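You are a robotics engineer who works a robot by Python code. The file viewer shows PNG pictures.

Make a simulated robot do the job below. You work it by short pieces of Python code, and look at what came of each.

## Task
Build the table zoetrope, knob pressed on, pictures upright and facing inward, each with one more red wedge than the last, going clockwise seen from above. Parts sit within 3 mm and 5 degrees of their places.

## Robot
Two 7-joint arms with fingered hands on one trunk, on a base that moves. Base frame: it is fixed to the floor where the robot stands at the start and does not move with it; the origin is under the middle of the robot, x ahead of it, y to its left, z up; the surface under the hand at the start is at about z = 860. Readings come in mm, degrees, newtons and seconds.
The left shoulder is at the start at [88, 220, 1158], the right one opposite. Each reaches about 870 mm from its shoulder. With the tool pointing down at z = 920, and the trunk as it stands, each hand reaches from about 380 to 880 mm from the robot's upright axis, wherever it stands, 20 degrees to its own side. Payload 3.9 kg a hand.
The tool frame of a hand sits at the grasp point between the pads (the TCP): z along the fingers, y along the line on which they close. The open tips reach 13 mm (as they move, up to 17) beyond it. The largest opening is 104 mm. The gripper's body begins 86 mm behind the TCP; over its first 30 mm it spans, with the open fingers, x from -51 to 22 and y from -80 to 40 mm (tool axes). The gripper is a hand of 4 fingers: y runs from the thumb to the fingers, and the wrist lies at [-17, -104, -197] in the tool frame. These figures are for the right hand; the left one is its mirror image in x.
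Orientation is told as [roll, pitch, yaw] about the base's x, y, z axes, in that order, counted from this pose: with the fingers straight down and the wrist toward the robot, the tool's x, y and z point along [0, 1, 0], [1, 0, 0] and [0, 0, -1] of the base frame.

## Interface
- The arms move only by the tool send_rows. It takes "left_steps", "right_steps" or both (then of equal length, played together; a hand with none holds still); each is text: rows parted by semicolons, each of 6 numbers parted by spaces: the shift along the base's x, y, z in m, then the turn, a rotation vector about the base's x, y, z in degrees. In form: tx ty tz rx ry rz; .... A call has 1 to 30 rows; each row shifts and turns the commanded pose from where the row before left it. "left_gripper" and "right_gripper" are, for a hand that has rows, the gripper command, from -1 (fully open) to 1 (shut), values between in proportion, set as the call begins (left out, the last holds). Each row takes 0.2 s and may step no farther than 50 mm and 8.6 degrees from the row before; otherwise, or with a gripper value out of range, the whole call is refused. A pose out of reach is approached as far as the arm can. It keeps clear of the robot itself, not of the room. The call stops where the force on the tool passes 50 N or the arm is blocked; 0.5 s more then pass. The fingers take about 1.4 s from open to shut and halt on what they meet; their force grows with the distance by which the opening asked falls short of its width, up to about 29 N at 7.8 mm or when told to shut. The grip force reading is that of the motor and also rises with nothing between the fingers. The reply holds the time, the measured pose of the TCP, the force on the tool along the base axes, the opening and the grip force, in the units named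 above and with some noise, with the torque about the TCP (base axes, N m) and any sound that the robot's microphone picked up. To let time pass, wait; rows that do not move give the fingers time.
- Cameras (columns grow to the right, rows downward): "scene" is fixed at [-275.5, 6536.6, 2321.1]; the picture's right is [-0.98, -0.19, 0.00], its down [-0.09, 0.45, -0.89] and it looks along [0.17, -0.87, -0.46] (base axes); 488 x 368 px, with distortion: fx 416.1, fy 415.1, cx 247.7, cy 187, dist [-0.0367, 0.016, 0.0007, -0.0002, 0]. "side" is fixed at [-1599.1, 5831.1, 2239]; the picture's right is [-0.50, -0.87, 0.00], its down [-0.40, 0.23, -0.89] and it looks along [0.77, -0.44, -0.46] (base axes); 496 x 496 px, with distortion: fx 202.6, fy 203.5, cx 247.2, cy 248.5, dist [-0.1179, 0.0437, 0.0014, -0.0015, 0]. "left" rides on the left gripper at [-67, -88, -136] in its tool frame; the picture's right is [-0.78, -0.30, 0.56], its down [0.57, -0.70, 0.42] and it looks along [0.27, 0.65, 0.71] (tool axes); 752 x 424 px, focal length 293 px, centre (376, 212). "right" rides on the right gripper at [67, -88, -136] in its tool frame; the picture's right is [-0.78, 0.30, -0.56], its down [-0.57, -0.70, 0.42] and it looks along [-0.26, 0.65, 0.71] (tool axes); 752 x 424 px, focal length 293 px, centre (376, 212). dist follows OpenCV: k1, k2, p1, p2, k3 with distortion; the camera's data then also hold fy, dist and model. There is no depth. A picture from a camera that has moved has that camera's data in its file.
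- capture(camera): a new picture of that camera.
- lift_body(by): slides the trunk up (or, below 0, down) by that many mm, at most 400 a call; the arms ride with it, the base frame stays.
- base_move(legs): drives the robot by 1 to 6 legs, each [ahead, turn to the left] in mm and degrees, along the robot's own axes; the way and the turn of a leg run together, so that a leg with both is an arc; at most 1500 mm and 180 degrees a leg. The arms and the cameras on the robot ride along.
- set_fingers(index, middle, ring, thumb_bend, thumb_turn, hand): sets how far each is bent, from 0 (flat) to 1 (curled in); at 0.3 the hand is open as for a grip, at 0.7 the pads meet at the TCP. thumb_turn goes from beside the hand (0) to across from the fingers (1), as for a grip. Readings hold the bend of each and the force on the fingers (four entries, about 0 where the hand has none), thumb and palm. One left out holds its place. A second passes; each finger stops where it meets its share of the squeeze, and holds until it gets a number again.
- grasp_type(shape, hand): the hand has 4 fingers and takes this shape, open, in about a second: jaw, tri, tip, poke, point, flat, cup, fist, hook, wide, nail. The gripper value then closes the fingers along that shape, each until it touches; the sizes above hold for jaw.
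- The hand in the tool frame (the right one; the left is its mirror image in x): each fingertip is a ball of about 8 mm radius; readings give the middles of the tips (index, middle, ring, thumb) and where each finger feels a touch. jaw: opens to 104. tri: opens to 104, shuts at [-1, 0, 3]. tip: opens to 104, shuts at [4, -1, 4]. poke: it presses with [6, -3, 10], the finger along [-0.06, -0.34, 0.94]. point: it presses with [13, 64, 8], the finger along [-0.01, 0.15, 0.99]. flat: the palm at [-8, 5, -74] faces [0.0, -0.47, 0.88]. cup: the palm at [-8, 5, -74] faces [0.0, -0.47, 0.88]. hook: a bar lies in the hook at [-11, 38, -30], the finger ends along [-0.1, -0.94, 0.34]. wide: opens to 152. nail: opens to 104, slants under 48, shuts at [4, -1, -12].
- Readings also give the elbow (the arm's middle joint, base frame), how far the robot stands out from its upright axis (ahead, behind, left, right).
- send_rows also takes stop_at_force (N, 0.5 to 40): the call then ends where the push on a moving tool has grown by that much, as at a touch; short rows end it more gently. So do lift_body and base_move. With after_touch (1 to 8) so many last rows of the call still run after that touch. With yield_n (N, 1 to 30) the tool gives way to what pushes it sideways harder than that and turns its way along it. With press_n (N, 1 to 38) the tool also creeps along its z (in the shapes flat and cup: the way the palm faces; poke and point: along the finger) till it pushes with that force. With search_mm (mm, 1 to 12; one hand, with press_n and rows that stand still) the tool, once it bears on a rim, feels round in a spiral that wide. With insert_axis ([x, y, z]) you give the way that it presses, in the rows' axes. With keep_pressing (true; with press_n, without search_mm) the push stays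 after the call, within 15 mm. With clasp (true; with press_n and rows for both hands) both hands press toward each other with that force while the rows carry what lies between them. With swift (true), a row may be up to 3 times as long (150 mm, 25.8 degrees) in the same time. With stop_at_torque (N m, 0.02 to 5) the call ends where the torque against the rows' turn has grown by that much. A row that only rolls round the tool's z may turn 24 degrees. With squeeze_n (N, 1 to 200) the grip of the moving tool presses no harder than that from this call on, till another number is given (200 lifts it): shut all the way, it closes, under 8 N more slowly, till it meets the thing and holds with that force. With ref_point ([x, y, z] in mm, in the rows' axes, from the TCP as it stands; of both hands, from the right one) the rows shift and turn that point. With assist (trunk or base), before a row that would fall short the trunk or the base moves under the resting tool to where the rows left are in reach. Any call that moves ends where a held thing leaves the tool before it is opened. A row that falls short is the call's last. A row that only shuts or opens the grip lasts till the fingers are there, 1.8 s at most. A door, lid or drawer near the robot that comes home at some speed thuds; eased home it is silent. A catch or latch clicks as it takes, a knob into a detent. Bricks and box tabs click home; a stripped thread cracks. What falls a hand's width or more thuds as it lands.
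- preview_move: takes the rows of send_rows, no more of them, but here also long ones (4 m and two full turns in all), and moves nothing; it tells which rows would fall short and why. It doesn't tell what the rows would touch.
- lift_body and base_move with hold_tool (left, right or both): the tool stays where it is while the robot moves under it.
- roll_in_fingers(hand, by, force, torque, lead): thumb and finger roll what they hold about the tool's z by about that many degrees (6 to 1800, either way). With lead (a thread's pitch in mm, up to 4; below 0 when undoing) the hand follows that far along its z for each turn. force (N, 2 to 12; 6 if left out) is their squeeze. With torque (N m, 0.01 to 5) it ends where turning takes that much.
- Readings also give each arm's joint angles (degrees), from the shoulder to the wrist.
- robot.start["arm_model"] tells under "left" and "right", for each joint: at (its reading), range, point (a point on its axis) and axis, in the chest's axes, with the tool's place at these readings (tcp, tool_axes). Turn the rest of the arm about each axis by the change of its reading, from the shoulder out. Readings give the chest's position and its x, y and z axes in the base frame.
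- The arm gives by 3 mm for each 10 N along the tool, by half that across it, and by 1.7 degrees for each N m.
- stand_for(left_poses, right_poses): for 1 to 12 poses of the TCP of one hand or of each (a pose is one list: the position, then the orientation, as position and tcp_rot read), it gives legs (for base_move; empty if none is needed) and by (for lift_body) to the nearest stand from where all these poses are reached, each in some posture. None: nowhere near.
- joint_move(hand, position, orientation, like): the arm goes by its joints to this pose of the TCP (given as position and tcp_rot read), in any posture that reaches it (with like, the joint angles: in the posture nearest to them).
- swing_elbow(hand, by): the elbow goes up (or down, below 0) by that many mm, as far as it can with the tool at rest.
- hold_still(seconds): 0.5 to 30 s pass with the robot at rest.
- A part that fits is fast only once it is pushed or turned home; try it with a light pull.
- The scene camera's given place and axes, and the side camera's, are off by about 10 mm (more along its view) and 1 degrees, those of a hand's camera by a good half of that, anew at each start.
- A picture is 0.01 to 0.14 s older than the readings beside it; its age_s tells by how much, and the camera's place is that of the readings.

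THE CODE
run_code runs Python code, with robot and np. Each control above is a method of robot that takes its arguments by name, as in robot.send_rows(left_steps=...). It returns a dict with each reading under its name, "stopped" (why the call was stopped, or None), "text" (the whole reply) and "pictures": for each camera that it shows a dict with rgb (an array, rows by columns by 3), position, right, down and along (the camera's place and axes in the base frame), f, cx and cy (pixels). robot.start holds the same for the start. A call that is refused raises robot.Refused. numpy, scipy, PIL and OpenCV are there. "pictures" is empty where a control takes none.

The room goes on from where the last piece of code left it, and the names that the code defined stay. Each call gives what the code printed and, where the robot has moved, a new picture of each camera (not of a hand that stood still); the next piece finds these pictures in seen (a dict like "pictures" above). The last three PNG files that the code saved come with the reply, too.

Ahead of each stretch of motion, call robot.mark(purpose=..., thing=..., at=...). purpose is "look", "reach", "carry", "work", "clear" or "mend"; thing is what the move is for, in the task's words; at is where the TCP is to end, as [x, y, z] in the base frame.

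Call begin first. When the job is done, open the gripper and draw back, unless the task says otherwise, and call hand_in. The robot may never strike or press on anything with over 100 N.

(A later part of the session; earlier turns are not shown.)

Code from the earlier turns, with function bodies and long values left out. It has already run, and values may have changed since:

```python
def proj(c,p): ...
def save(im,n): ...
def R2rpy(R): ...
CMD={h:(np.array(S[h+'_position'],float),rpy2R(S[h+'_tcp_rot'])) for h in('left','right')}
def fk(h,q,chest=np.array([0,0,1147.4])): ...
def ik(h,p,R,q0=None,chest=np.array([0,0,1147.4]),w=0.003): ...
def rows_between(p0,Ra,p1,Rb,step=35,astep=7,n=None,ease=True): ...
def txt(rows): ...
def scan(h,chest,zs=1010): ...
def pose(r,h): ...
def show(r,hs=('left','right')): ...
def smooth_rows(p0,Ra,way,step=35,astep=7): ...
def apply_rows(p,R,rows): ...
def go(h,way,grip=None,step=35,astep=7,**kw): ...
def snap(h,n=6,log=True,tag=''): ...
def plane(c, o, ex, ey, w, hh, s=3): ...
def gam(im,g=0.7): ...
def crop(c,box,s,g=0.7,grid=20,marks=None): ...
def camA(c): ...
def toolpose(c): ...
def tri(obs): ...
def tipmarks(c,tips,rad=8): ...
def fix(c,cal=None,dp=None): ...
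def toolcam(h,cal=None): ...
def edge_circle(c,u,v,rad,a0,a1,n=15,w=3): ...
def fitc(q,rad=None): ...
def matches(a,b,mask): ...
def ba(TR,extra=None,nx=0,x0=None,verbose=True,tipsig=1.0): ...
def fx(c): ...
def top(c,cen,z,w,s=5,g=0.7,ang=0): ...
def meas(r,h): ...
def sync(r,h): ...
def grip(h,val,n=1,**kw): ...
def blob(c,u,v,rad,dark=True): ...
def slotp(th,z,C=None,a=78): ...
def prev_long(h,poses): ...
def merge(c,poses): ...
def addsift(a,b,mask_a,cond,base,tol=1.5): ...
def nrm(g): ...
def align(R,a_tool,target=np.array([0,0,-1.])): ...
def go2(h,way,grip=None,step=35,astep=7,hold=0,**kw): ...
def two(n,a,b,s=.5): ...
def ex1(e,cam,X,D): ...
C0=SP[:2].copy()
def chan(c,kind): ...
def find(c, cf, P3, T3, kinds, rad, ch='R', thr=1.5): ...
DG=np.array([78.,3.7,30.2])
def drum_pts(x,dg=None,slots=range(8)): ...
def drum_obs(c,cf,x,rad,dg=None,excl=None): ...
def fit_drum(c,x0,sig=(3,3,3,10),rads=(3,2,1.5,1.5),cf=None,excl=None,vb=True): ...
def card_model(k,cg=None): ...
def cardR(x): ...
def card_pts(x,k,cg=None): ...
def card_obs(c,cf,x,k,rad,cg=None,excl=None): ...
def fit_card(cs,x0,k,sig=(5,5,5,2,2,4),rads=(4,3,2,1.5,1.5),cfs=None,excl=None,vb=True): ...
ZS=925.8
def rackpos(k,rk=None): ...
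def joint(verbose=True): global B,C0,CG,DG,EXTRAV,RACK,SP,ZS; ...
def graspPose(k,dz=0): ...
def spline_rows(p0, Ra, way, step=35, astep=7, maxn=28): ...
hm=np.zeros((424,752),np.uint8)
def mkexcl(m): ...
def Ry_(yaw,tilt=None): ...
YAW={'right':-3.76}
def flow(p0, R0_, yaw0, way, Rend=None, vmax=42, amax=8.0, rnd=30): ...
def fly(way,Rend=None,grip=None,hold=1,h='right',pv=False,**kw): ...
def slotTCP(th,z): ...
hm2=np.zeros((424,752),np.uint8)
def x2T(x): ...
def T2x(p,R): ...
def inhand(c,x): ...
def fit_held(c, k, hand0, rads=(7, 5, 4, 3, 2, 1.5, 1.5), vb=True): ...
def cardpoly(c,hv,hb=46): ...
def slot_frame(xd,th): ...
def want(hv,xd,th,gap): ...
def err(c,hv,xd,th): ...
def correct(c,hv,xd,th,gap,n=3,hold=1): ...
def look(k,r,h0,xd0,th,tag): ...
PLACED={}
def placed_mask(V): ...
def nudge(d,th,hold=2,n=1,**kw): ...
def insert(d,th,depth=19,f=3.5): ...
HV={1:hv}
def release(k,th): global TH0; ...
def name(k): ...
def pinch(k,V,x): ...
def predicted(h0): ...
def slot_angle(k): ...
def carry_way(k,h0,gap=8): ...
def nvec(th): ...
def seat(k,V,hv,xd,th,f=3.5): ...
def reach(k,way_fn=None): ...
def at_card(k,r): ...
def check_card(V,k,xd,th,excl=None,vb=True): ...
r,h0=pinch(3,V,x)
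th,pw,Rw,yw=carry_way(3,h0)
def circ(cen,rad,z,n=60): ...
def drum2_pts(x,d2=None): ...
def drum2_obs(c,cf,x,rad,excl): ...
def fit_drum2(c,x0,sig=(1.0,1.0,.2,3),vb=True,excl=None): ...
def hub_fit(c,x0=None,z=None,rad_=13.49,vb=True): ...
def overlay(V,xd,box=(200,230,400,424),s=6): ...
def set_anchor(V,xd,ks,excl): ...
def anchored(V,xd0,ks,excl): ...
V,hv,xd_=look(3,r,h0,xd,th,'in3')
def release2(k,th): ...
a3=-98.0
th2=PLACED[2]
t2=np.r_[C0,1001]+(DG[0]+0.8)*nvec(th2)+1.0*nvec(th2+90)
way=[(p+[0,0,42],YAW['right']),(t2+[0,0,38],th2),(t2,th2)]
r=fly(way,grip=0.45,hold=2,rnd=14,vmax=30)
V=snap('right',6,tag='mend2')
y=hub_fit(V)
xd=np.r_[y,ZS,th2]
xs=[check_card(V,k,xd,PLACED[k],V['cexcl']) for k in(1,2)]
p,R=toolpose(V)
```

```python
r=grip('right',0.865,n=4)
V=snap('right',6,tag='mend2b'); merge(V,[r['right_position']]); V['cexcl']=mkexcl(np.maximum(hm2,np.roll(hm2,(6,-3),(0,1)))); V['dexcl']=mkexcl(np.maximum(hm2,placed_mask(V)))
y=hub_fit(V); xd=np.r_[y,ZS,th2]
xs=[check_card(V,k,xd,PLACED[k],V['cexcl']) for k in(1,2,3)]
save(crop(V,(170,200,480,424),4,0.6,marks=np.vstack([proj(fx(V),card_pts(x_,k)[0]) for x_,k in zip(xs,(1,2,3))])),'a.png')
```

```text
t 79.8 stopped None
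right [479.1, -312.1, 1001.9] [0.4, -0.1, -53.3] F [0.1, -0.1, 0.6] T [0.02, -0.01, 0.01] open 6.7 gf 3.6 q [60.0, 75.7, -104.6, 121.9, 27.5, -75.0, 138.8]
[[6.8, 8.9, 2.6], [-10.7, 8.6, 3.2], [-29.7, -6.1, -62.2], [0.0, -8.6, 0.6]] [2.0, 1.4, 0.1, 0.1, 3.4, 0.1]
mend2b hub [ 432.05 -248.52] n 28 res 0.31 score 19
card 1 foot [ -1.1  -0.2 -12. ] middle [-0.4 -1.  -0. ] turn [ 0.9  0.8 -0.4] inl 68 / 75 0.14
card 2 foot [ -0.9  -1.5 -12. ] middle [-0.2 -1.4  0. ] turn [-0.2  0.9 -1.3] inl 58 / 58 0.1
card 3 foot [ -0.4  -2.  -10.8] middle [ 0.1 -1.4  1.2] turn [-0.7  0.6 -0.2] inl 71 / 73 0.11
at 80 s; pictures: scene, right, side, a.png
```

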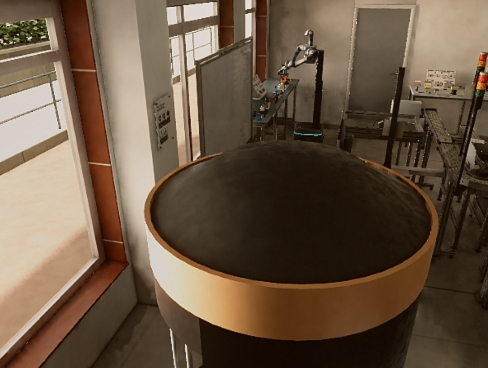

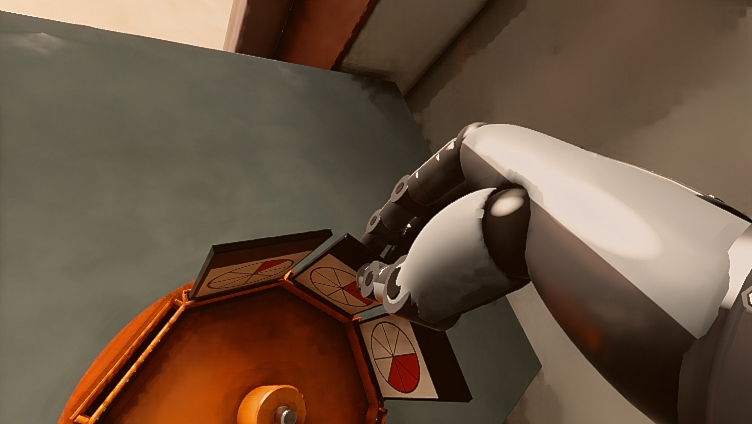

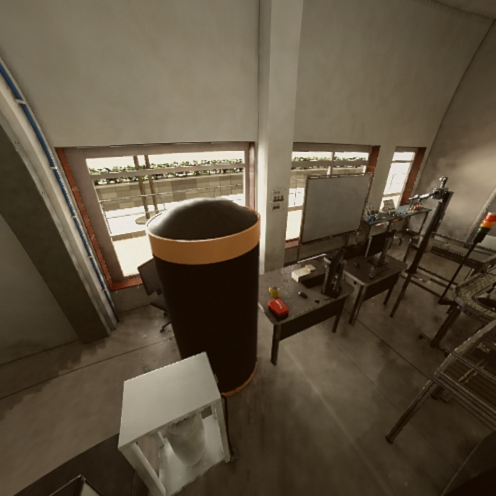

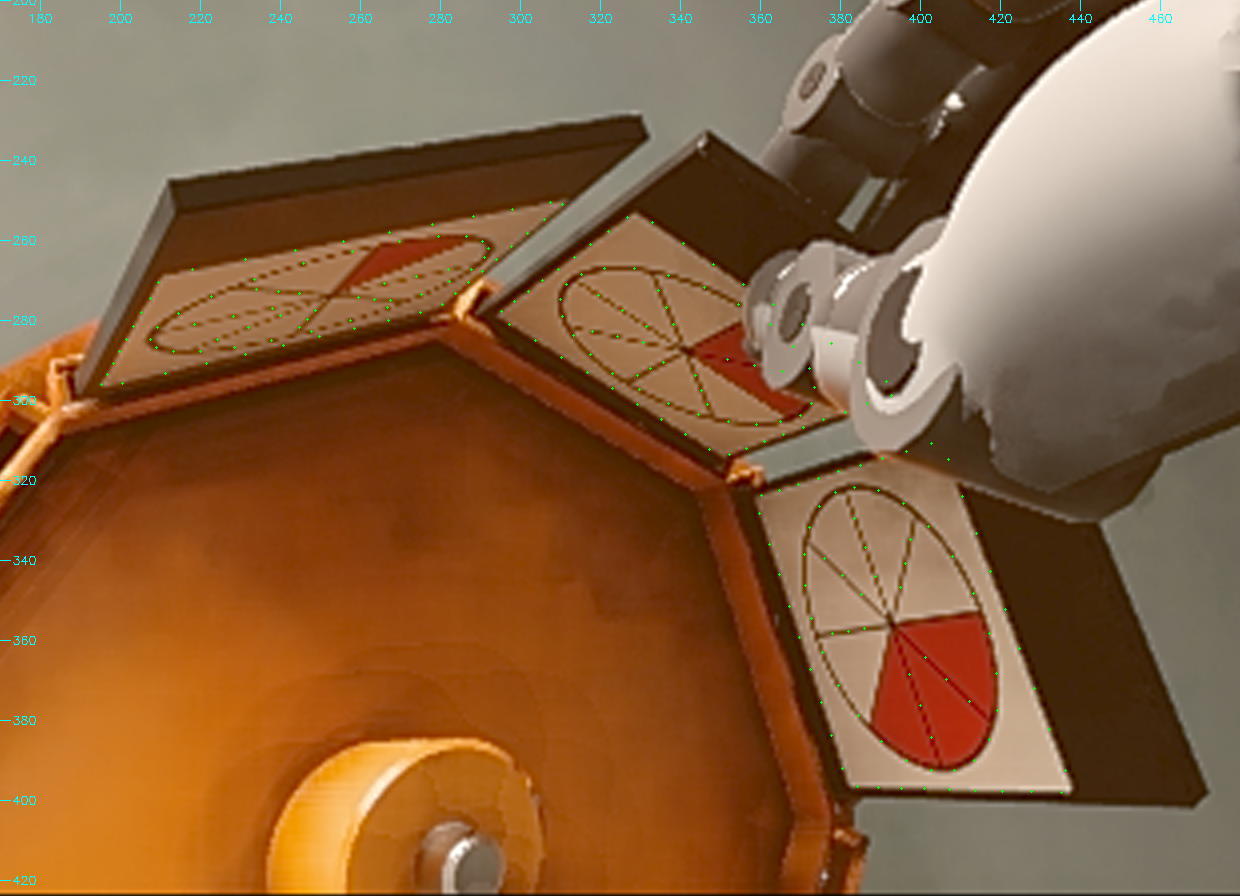

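```python
PLACED.update({1:-8.55,2:-53.55,3:-98.55})
robot.mark(purpose='clear',thing=name(2),at=[float(v) for v in (CMD['right'][0]+[0,0,40]).round()])
r=grip('right',0.79,n=2)
V=snap('right',6,tag='mend2c'); merge(V,[r['right_position']]); V['cexcl']=mkexcl(np.maximum(hm2,np.roll(hm2,(6,-3),(0,1)))); V['dexcl']=mkexcl(np.maximum(hm2,placed_mask(V)))
y=hub_fit(V); xd=np.r_[y,ZS,PLACED[2]]
xs=[check_card(V,k,xd,PLACED[k],V['cexcl']) for k in(1,2,3)]; Vm2=V
assert max(r['right_finger forces'])<0.5
way=reach(4); fly(way,pv=True)
r=fly(way,grip=0.42,hold=2)
V,x=at_card(4,r)
```

```text
t 81.1 stopped None
right [480.8, -312.7, 1001.6] [0.4, 0.0, -53.3] F [0.2, 1.0, 0.4] T [0.0, 0.0, -0.01] open 11.0 gf 0.1 q [60.0, 75.6, -104.6, 121.8, 27.5, -75.0, 138.8]
[[8.4, 13.2, 3.9], [-11.3, 13.2, 3.6], [-30.6, -7.2, -55.7], [-0.2, -13.3, 3.8]] [0.0, 0.0, 0.0, 0.1, 0.0, 0.1]
mend2c hub [ 433.08 -249.01] n 27 res 0.32 score 18
card 1 foot [ -0.9   0.8 -12. ] middle [-0.2  0.  -0.1] turn [0.9 0.8 0.2] inl 66 / 76 0.14
card 2 foot [ -1.   -0.4 -12. ] middle [-0.2 -0.3  0. ] turn [-0.1  0.9 -0.7] inl 56 / 56 0.1
card 3 foot [ -0.8  -1.  -10.8] middle [-0.3 -0.4  1.2] turn [-0.8  0.6  0.4] inl 71 / 72 0.1
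14 rows: every row is in reach
t 84.3 stopped None
right [383.5, -65.1, 950.8] [0.0, -0.1, -3.9] F [0.7, 0.3, -0.6] T [0.05, -0.01, 0.01] open 30.4 gf 0.2 q [56.4, 46.7, -114.1, 121.6, 1.6, -77.1, 124.8]
cmd [384.3 -64.4 952.9] [ 0.   0.  -3.7] [0.1, 0.1, 0.0, 0.0, 0.1, 0.1]
card 4 [380.44 -65.   911.37  -0.18  -0.19  -3.87] sd [0.17 0.14 0.3  0.36 0.17 0.38] n [48] res 0.13
expected [381.5  -65.27 911.35   0.    -0.12  -3.72] in tool [-0.02 -2.8  39.33]
at 84 s; pictures: scene, right, side, b.png
```

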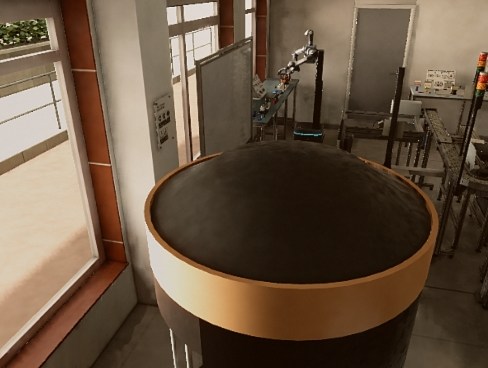

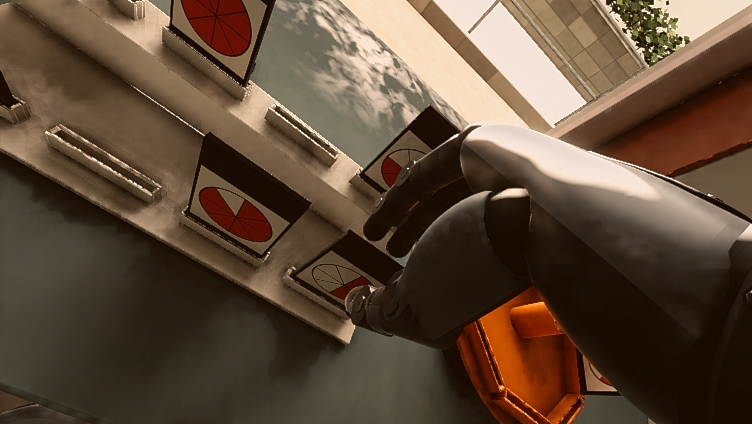

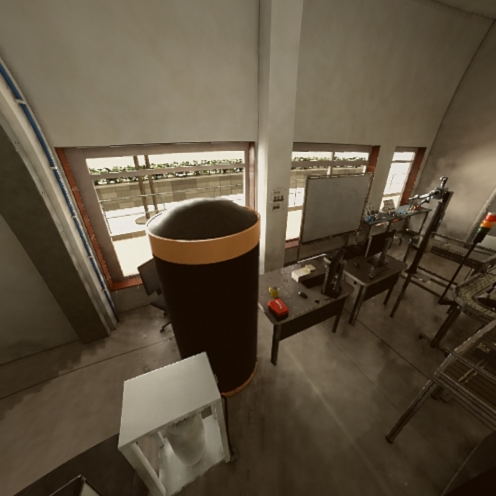

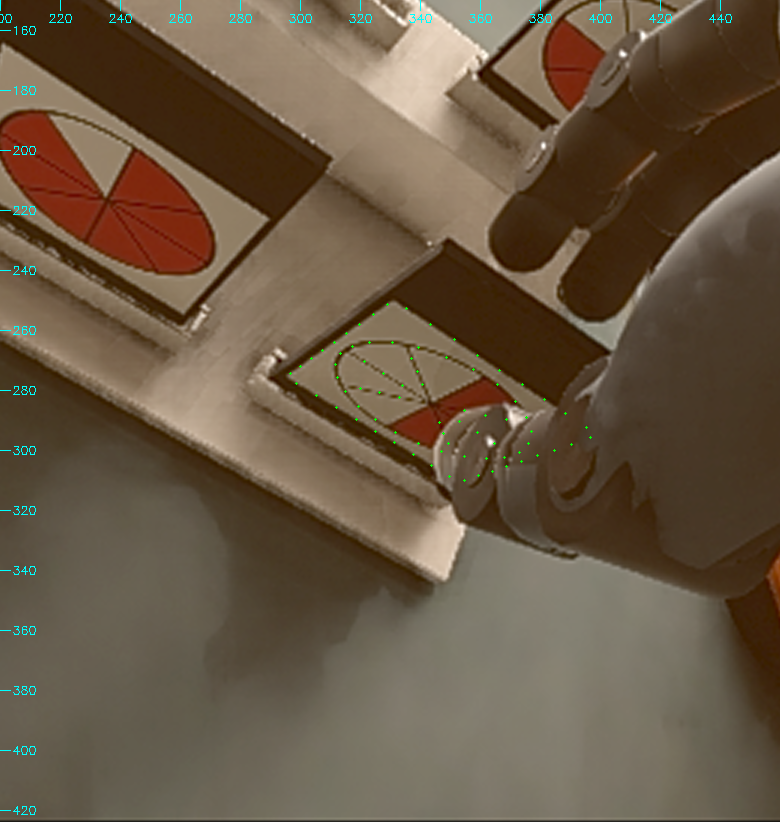

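```python
YPRED=np.array([0.3,-.8,-.4,2.9,-0.5,1.7])
r,h0=pinch(4,V,x)
th,pw,Rw,yw=carry_way(4,h0,gap=9); p=CMD['right'][0]; y0=YAW['right']; print(th,pw,yw)
way=[(p+[0,0,100],y0),(p+[0,-15,160],y0+25),(np.r_[pw[:2],1114],yw),(pw,yw)]
fly(way,Rend=Rw,pv=True,amax=8.4)
q=np.array(r['right_joint angles']); pp,RR=CMD['right']
for i,rw in enumerate(flow(pp,RR,y0,way,Rw,amax=8.4)):
    pp,RR=apply_rows(pp,RR,[rw]); q,e,ea=ik('right',pp,RR,q,np.array([0,0,1416.4]),w=.02)
    if i%3==0 or i>33: print(i,pp.round(),R2rpy(RR).round(),q.round(),round(e,1),fk('right',q,np.array([0,0,1416.4]))[2][3].round())
```

```text
shift [-1.1  0.3  0. ]
t 86.4 stopped None
right [384.0, -65.5, 951.6] [0.0, -0.1, -3.9] F [0.7, -0.6, -0.4] T [-0.03, 0.01, 0.05] open 0.3 gf 16.3 q [56.5, 46.8, -114.0, 121.8, 1.7, -77.2, 124.7]
[5.3, 9.1, 0.0, 0.1, 14.0, 0.0] [[6.4, 0.8, 2.5], [-11.3, 0.7, 4.0], None, [-0.6, -2.6, 2.0]]
in tool [ 0.36 -3.35 40.03]
216.45 [ 366.47873245 -295.85028424 1018.39920898] 218.17131107664153
35 rows: every row is in reach
0 [383. -64. 963.] [ 0.  0. -4.] [  57.   48. -113.  124.    3.  -78.  124.] 0.0 [ 302. -383. 1318.]
3 [ 383.  -67. 1062.] [0. 0. 0.] [  66.   58. -109.  141.   11.  -81.  116.] 0.0 [ 301. -411. 1376.]
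6 [ 383.  -83. 1112.] [ 0. -0. 25.] [ -8.  25. -39. 144.   2. -86.  21.] 0.0 [  49. -327. 1146.]
9 [ 381. -110. 1113.] [ 0. -1. 50.] [-13.  10. -21. 144.  22. -94. -20.] 0.0 [  29. -260. 1131.]
12 [ 379. -137. 1113.] [ 0. -1. 74.] [  -6.   13.   -9.  140.   48. -104.  -40.] 0.0 [  64. -286. 1133.]
15 [ 377. -165. 1113.] [ 0. -1. 99.] [   1.   18.   -3.  133.   67. -115.  -56.] 0.0 [ 103. -313. 1142.]
18 [ 375. -192. 1113.] [  0.  -2. 123.] [   8.   36.   -7.  125.   87. -115.  -71.] 0.0 [ 139. -388. 1187.]
21 [ 372. -219. 1114.] [  0.  -2. 148.] [  17.   51.  -18.  120.  101. -115.  -90.] 0.0 [ 176. -437. 1249.]
24 [ 370. -246. 1114.] [  0.  -2. 173.] [  30.   63.  -36.  119.  106. -115. -111.] 0.0 [ 208. -461. 1314.]
27 [ 368. -273. 1114.] [   1.   -3. -163.] [  43.   71.  -54.  123.  103. -115. -133.] 0.0 [ 227. -468. 1367.]
30 [ 366. -296. 1080.] [   1.   -3. -142.] [  47.   73.  -67.  127.   88. -113. -151.] 0.0 [ 228. -469. 1375.]
33 [ 366. -296. 1018.] [   1.   -3. -142.] [  43.   67.  -72.  120.   80. -108. -153.] 0.0 [ 233. -459. 1344.]
at 86 s; pictures: scene, right, side
```

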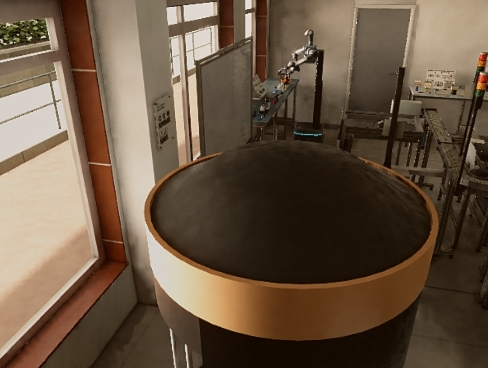

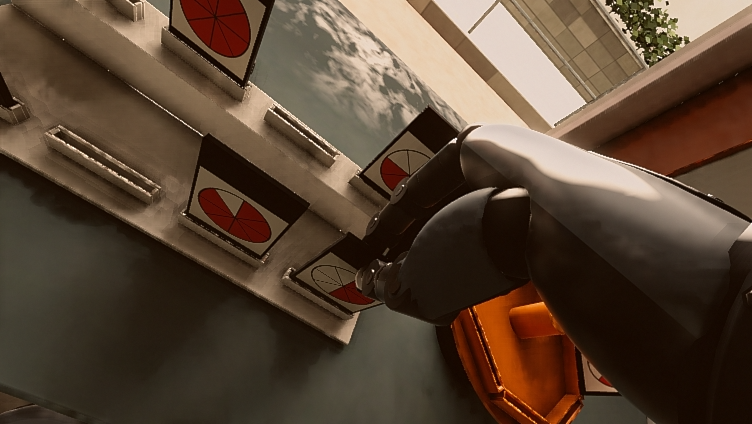

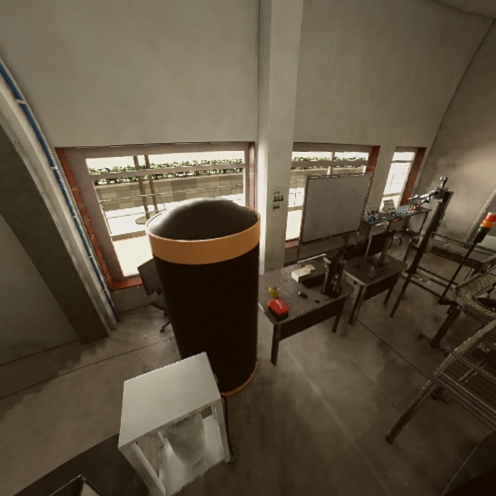

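```python
def simulate(way,Rw,q,every=3,**kw):
    pp,RR=CMD['right']; q=np.array(q); rows=flow(pp,RR,YAW['right'],way,Rw,**kw)
    for i,rw in enumerate(rows):
        pp,RR=apply_rows(pp,RR,[rw]); q,e,ea=ik('right',pp,RR,q,np.array([0,0,1416.4]),w=.02)
        if i%every==0 or i==len(rows)-1: print(i,pp.round(),R2rpy(RR).round(),q.round(),round(e,1))
out=pw+22*nvec(th)
way=[(p+[0,0,62],y0),(p+[0,-25,85],y0+22),(np.r_[out[:2],1038],yw),(np.r_[pw[:2],1032],yw),(pw,yw)]
fly(way,Rend=Rw,pv=True,amax=8.5,rnd=16); simulate(way,Rw,r['right_joint angles'],amax=8.5,rnd=16)
```

```text
32 rows: every row is in reach
0 [383. -64. 963.] [ 0.  0. -4.] [  57.   48. -113.  124.    3.  -78.  124.] 0.0
3 [ 383.  -77. 1027.] [0. 0. 8.] [  65.   60. -114.  136.    2.  -71.  113.] 0.0
6 [ 381. -106. 1038.] [ 0. -0. 33.] [  70.   75. -121.  137.   -6.  -42.   94.] 0.0
9 [ 376. -134. 1038.] [ 0. -1. 59.] [  78.   82. -129.  131.   -9.  -13.   77.] 0.0
12 [ 372. -162. 1038.] [ 0. -1. 84.] [  89.   80. -138.  121.  -15.   14.   66.] 0.0
15 [ 367. -190. 1038.] [  0.  -2. 110.] [  92.   76. -139.  111.  -22.   35.   55.] 0.0
18 [ 363. -218. 1038.] [  0.  -2. 135.] [  93.   70. -139.  103.  -29.   52.   42.] 0.0
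21 [ 359. -246. 1038.] [  0.  -2. 161.] [  95.   64. -140.   98.  -38.   63.   29.] 0.0
24 [ 354. -273. 1038.] [   1.   -3. -174.] [  98.   60. -142.   98.  -50.   69.   17.] 0.0
27 [ 350. -301. 1038.] [   1.   -3. -149.] [ 102.   57. -144.  102.  -64.   69.    6.] 0.0
30 [ 366. -296. 1018.] [   1.   -3. -142.] [ 100.   52. -143.   98.  -66.   69.    3.] 0.0
at 86 s; pictures: scene, side
```

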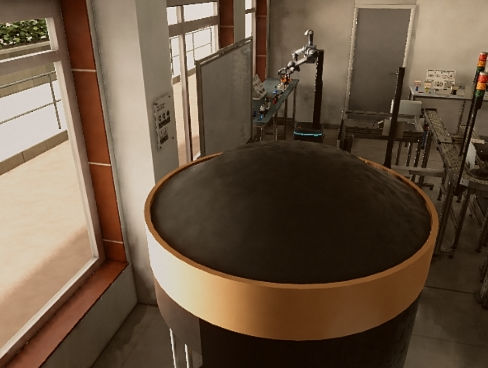

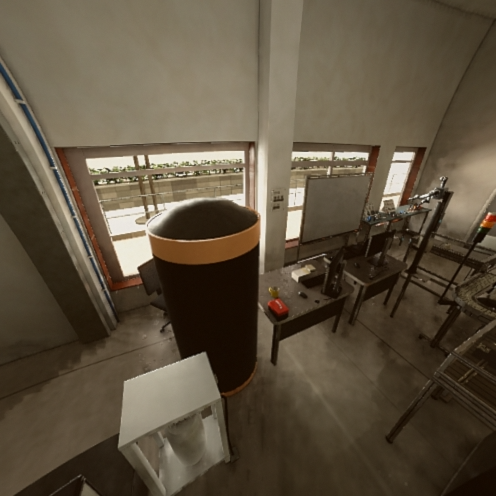

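```python
robot.mark(purpose='carry',thing=name(4),at=[float(v) for v in (pw-[0,0,21]).round()])
r=fly(way[:3],Rend=Rw,amax=8.5,rnd=16,hold=0)
assert r['stopped'] is None and np.linalg.norm(np.array(r['right_position'])-CMD['right'][0])<8
r=fly(way[3:],Rend=Rw,rnd=8,vmax=16,hold=3)
def look2(k,r,h0,th,tag,nb):
    V=snap('right',8,tag=tag); merge(V,[r['right_position']])
    hv=fit_held(V,k,h0); cp=cardpoly(V,hv); V['dexcl']=mkexcl(np.maximum(cp,placed_mask(V))); V['cexcl']=mkexcl(cp)
    y=hub_fit(V); xa=fit_drum(V,[*y,ZS,th],sig=(.5,.5,.2,3),excl=V['dexcl']); xb=fit_drum2(V,[*y,ZS,th],sig=(.5,.5,.2,3))
    err(V,hv,xa,th); err(V,hv,xb,th)
    for j in nb: check_card(V,j,xa,PLACED[j],V['cexcl'])
    print('cmd',CMD['right'][0].round(2),R2rpy(CMD['right'][1]).round(2),'meas',toolpose(V)[0].round(2),R2rpy(toolpose(V)[1]).round(2))
    save(overlay(V,xa),'a.png'); return V,hv,xa,xb
V,hv,xa,xb=look2(4,r,h0,th,'near4',(2,3))
```

```text
t 93.5 stopped None
right [349.2, -309.9, 1037.7] [0.7, -2.9, -141.8] F [0.1, 0.1, -1.2] T [0.0, -0.03, 0.0] open 0.0 gf 16.1 q [88.0, 67.0, -124.1, 103.5, -81.2, 81.6, 7.4]
cmd [ 348.8 -308.9 1038. ] [   0.5   -2.8 -141.8] [7.1, 7.8, 0.0, 0.1, 14.8, 0.0]
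t 95.1 stopped None
right [367.2, -296.7, 1017.2] [0.7, -2.9, -141.8] F [0.4, -0.4, 0.1] T [0.05, 0.0, -0.01] open 0.0 gf 15.5 q [85.3, 61.6, -122.5, 97.5, -79.8, 81.1, 6.8]
cmd [ 366.5 -295.9 1018.4] [   0.5   -2.8 -141.8] [7.1, 8.6, 0.0, 0.1, 15.6, 0.1]
held 4 change [-0.22 -1.05 -0.39  3.64 -1.46  8.15] inliers 62 / 64 res 0.12 centre in tool [-0.27 -6.55 39.43]
near4 hub [ 432.66 -248.63] n 25 res 0.41 score 14
near4 drum [ 432.64 -247.    925.57  217.18] n 53 res 0.35
near4 drum2 [ 432.32 -246.75  925.38  217.22] n [36  7  6] res 0.46 score 30
slot 217.18: foot out 0.32, left 0.02, up 7.85; turn about (out,left,up) [-0.71  0.6  -7.22]
slot 217.22: foot out 0.21, left 0.35, up 7.85; turn about (out,left,up) [-0.71  0.61 -7.27]
card 2 foot [  0.6  -2.2 -12.2] middle [ 1.9 -2.1 -0.2] turn [-0.1  1.5 -1.1] inl 58 / 72 0.22
card 3 foot [  1.2  -1.  -11.7] middle [ 2.1 -0.2  0.3] turn [-0.9  1.1 -0.3] inl 74 / 76 0.11
cmd [ 366.48 -295.85 1018.4 ] [   0.53   -2.84 -141.83] meas [ 368.18 -296.78 1017.29] [   0.62   -3.01 -141.87]
at 95 s; pictures: scene, right, side, a.png
```

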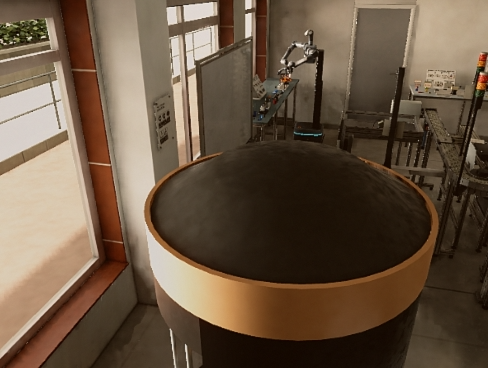

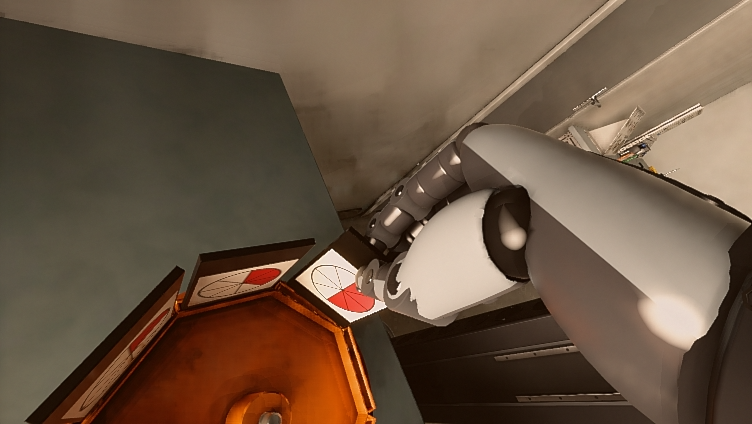

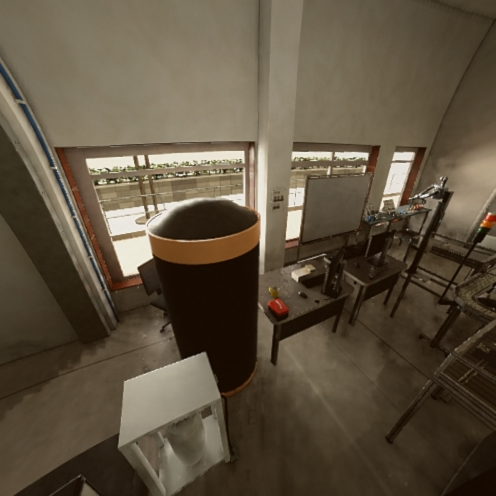

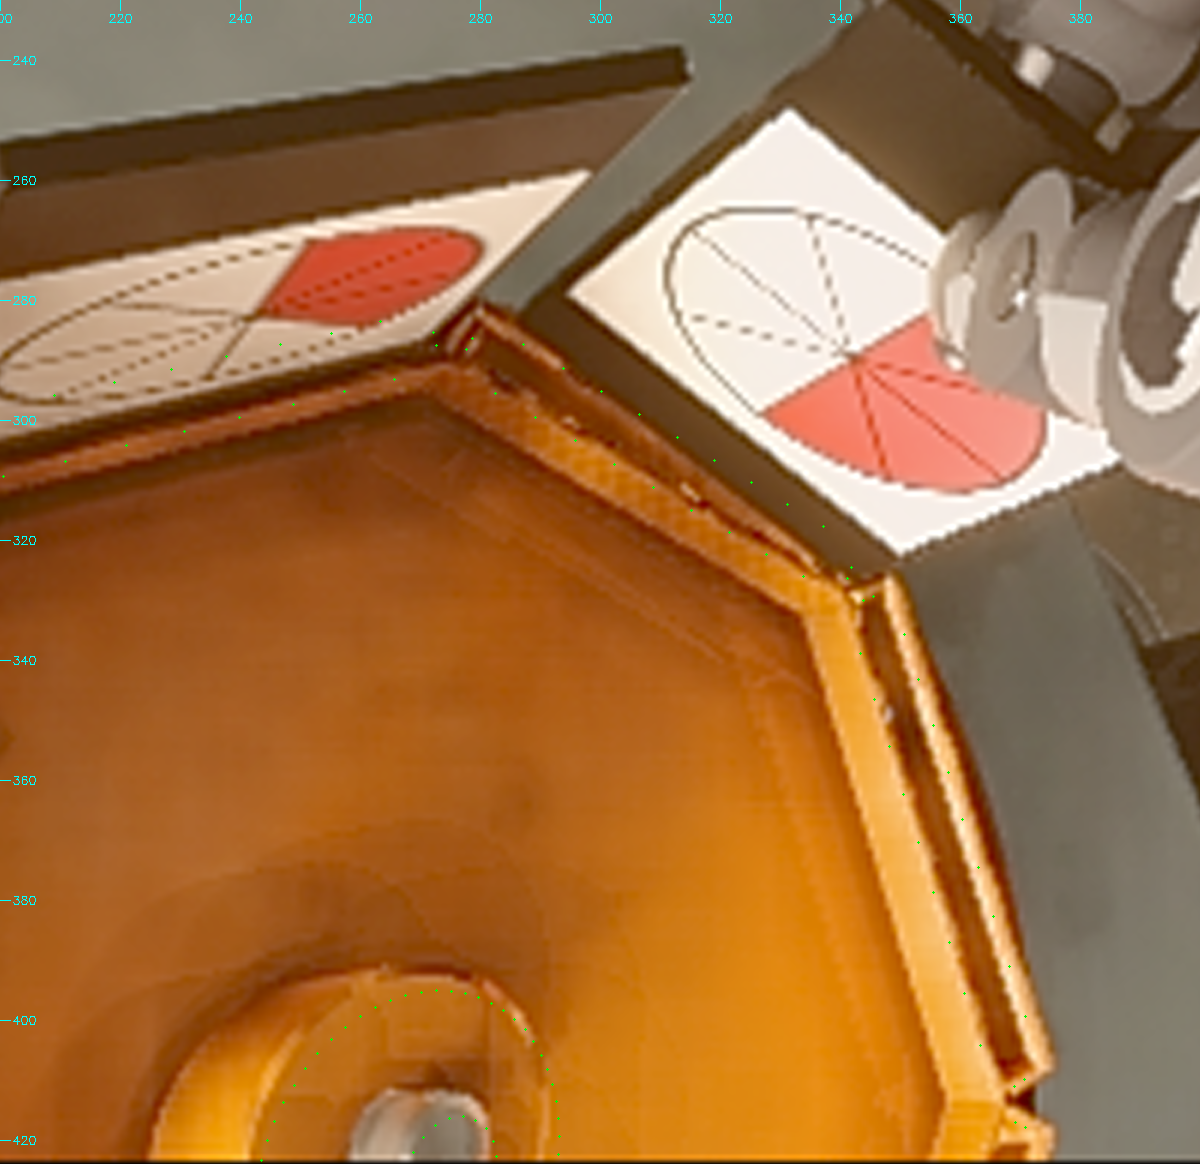

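```python
set_anchor(Vm2,np.array([433.08,-249.01,ZS,-53.55]),(1,2,3),Vm2['cexcl'])
xd=anchored(V,[432.6,-248.6,ZS,th],(2,3),V['cexcl']); err(V,hv,xd,th)
xd3=anchored(V,[432.6,-248.6,ZS,th],(3,),V['cexcl']); err(V,hv,xd3,th)
save(overlay(V,xd),'a.png')
```

```text
card 1 foot [ -0.9   0.7 -12. ] middle [-0.2  0.  -0.1] turn [0.9 0.8 0.2] inl 66 / 76 0.14
card 2 foot [ -1.   -0.4 -12. ] middle [-0.2 -0.3  0. ] turn [-0.1  0.9 -0.7] inl 56 / 56 0.1
card 3 foot [ -0.7  -1.  -10.8] middle [-0.3 -0.4  1.2] turn [-0.8  0.6  0.4] inl 71 / 72 0.1
anchored [ 433.02 -249.39  925.4   216.75] [70, 76] 0.34
slot 216.75: foot out -0.81, left -1.53, up 7.85; turn about (out,left,up) [-0.71  0.6  -6.79]
anchored [ 433.41 -249.28  925.99  216.68] [77] 0.23
slot 216.68: foot out -0.43, left -1.57, up 7.85; turn about (out,left,up) [-0.71  0.6  -6.72]
at 95 s; pictures: a.png
```

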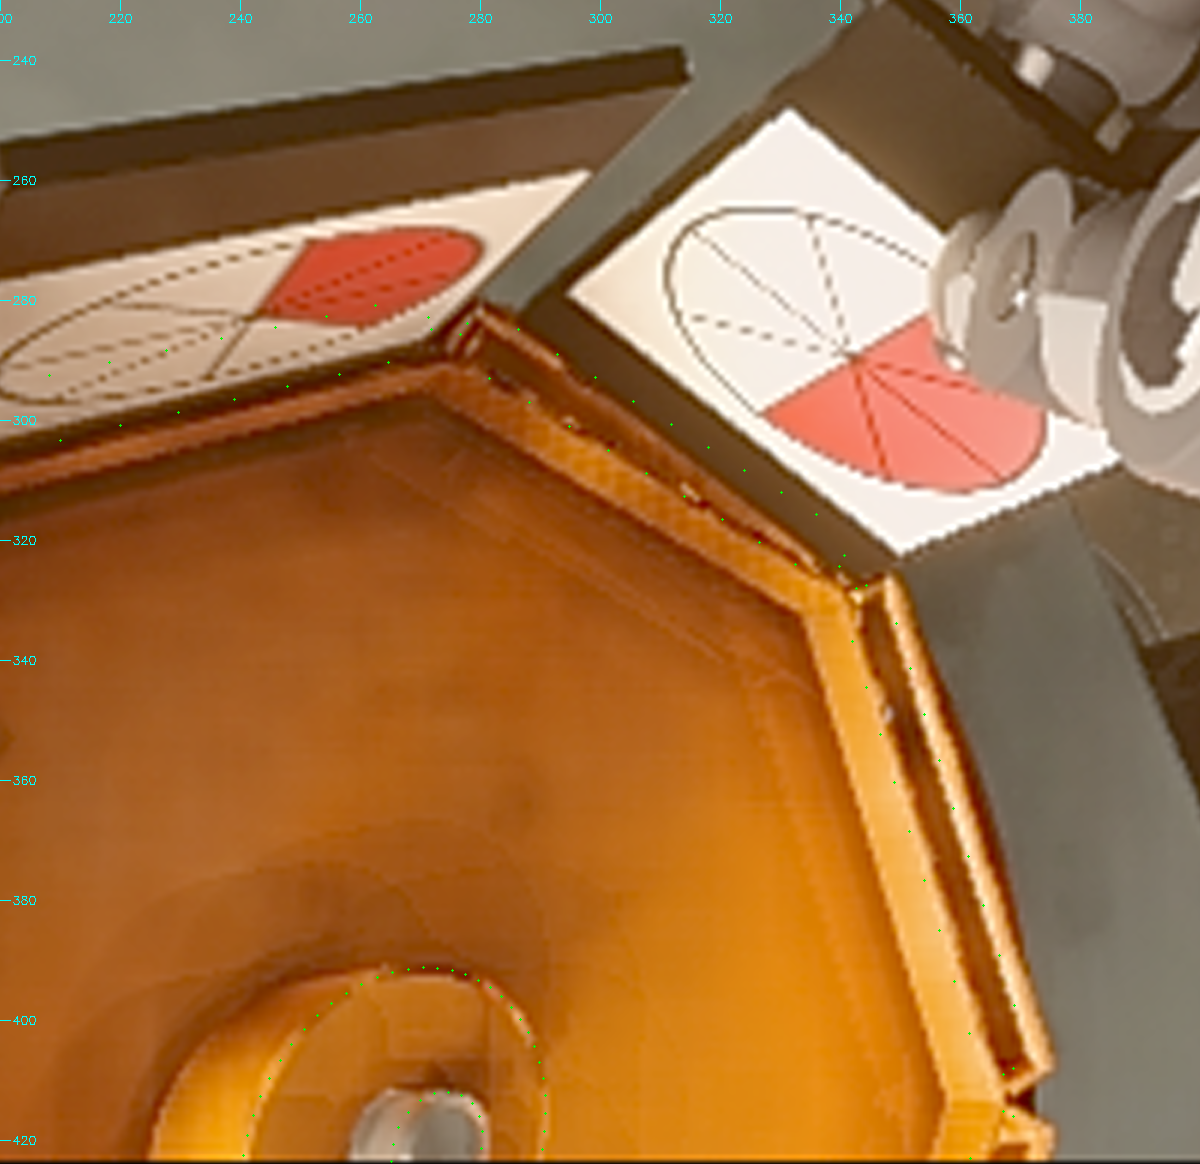

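```python
xd=np.array([432.5,-248.6,ZS,216.6]); err(V,hv,xd,th)
def square(V,hv,xd,th,gap=4,out=-0.4,g=0.5):
    p,R=toolpose(V); pw,Rw,a=want(hv,xd,th,gap); pw=pw+out*nvec(th); pc,Rc=CMD['right']
    s=(p-np.r_[xd[:2]-C0,0])-pc     # true tracking error, taking the spindle as known
    pt=pc+(pw-p)+g*s; Rt_=Rw@R.T@Rc
    rows=rows_between(pc,Rc,pt,Rt_,n=3)+[np.zeros(6)]*3
    r=robot.send_rows(right_steps=txt(rows)); CMD['right']=apply_rows(pc,Rc,rows); show(r,('right',)); YAW['right']=th+((R2rpy(Rt_)[2]-th+180)%360-180); return r
r=square(V,hv,xd,th)
V,hv,xa,xb=look2(4,r,h0,th,'near4b',(2,3))
xd=anchored(V,[432.6,-248.6,ZS,th],(2,3),V['cexcl']); err(V,hv,xd,th)
save(overlay(V,(xd+xa)/2),'a.png')
```

```text
slot 216.60: foot out -0.75, left -0.39, up 7.85; turn about (out,left,up) [-0.71  0.6  -6.65]
t 96.4 stopped None
right [368.6, -296.3, 1014.1] [1.3, -3.4, -135.5] F [0.2, -0.2, 0.1] T [0.0, -0.02, 0.01] open 0.0 gf 16.1 q [85.8, 59.9, -123.2, 98.7, -83.5, 81.0, 5.4]
held 4 change [-0.22 -1.05 -0.37  3.63 -1.47  8.16] inliers 63 / 64 res 0.12 centre in tool [-0.28 -6.54 39.45]
near4b hub [ 433.23 -247.92] n 29 res 0.39 score 17
near4b drum [ 433.14 -246.24  925.69  217.25] n 49 res 0.32
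near4b drum2 [ 432.71 -246.18  925.04  216.75] n [36  3  7] res 0.32 score 34
slot 217.25: foot out 0.09, left 0.18, up 4.64; turn about (out,left,up) [-0.23  0.39 -0.89]
slot 216.75: foot out -0.23, left 1.18, up 4.64; turn about (out,left,up) [-0.24  0.39 -0.39]
card 2 foot [ 0.2  0.3 -5.6] middle [ 1.2 -0.3  6.4] turn [ 0.7  1.1 -1.2] inl 40 / 62 0.3
card 3 foot [  1.2  -0.9 -11.2] middle [ 2.2 -0.1  0.8] turn [-1.   1.1 -0.4] inl 76 / 78 0.11
cmd [ 367.   -295.78 1014.02] [   1.19   -3.5  -135.22] meas [ 369.06 -295.54 1014.1 ] [   1.11   -3.25 -135.47]
anchored [ 433.94 -248.57  926.14  216.67] [75, 77] 0.31
slot 216.67: foot out -0.68, left -1.37, up 4.64; turn about (out,left,up) [-0.24  0.39 -0.31]
at 96 s; pictures: scene, right, side, a.png
```

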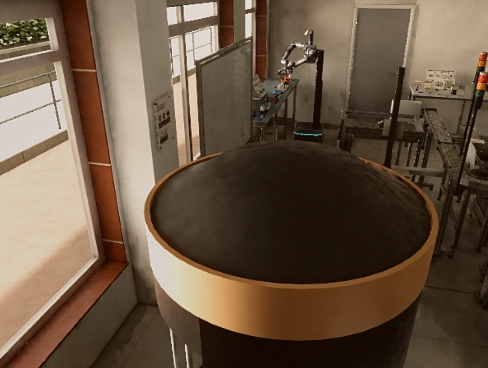

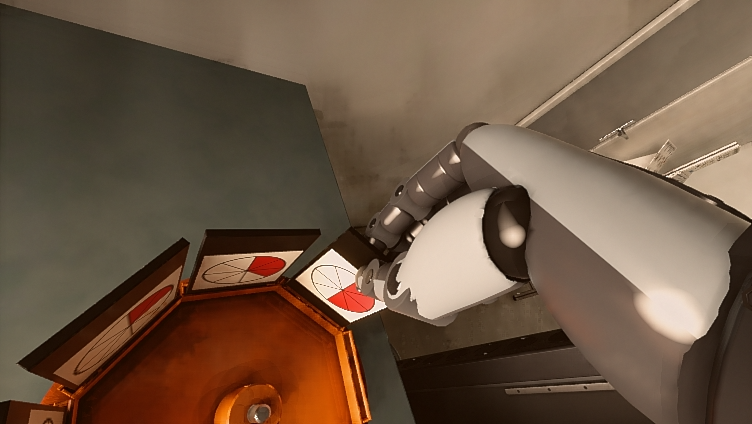

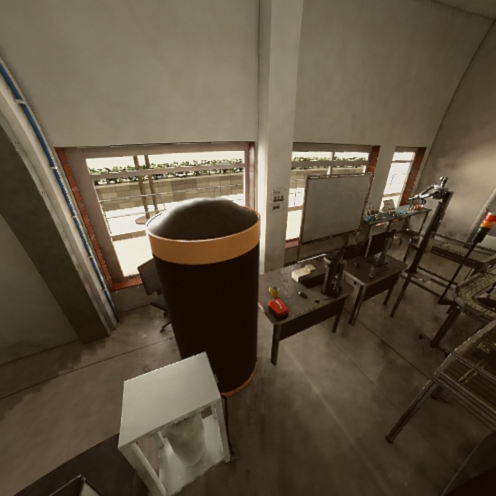

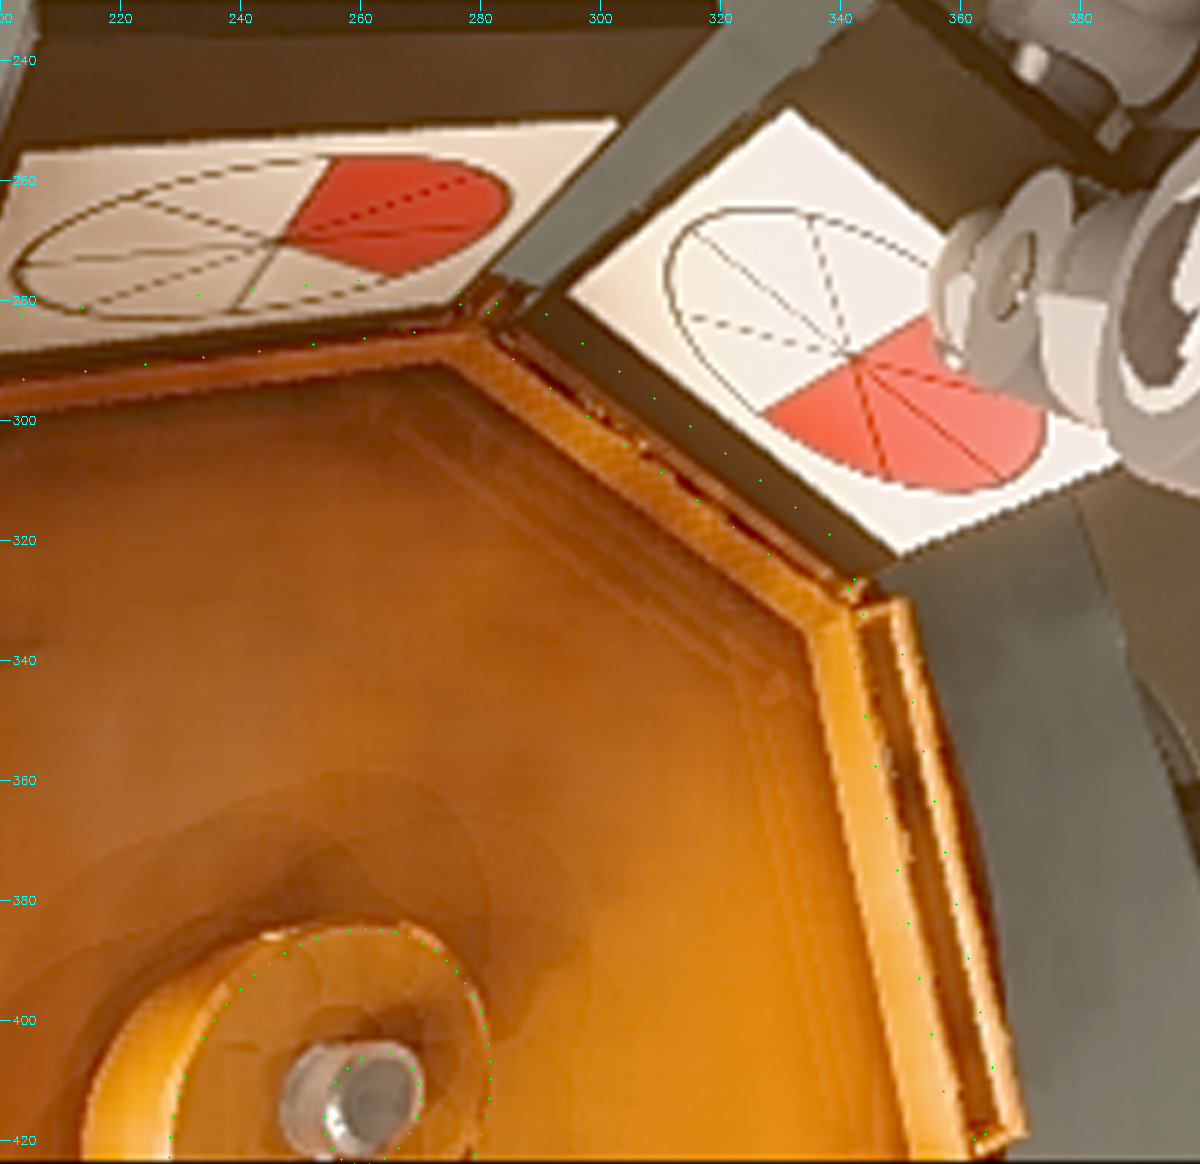

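```python
HV[4]=hv; err(V,hv,[433.2,-247.9,ZS,216.7],th)
r=insert([0.2,0.3],th,depth=21)
V,hv,xa,xb=look2(4,r,h0,th,'in4',(3,))
```

```text
slot 216.70: foot out -0.86, left -0.43, up 4.64; turn about (out,left,up) [-0.24  0.39 -0.34]
t 99.2 stopped stopped in row 11 (right hand): the force on the tool changed by as much as was asked; the commanded pose now lies on the row's line, as far along as the tool got
right [367.7, -296.7, 997.7] [1.3, -3.3, -135.5] F [1.1, 0.4, 0.8] T [0.02, 0.02, -0.02] open 0.0 gf 16.3 q [83.8, 58.2, -123.1, 96.6, -84.0, 79.8, 5.4]
[7.1, 8.3, 0.0, 0.1, 15.6, 0.0] []
held 4 change [-0.23 -1.54 -0.6   3.14 -2.05  9.01] inliers 63 / 64 res 0.12 centre in tool [-0.62 -6.74 39.27]
in4 hub [ 433.75 -249.95] n 30 res 0.53 score 16
in4 drum [ 434.13 -250.06  925.59  216.26] n 24 res 0.42
in4 drum2 [ 432.94 -247.82  923.74  216.08] n [27  5 11] res 0.47 score 26
slot 216.26: foot out -0.80, left -2.14, up -11.11; turn about (out,left,up) [-0.66 -0.09 -0.82]
slot 216.08: foot out -0.43, left 0.63, up -11.11; turn about (out,left,up) [-0.66 -0.09 -0.64]
card 3 foot [ -1.3  -1.6 -11.2] middle [-0.5 -2.   0.8] turn [ 0.5  1.  -0.4] inl 76 / 76 0.11
cmd [ 367.01 -296.14  997.7 ] [   1.19   -3.5  -135.22] meas [ 369.11 -296.3   998.17] [   1.21   -3.22 -135.53]
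at 99 s; pictures: scene, right, side, a.png
```

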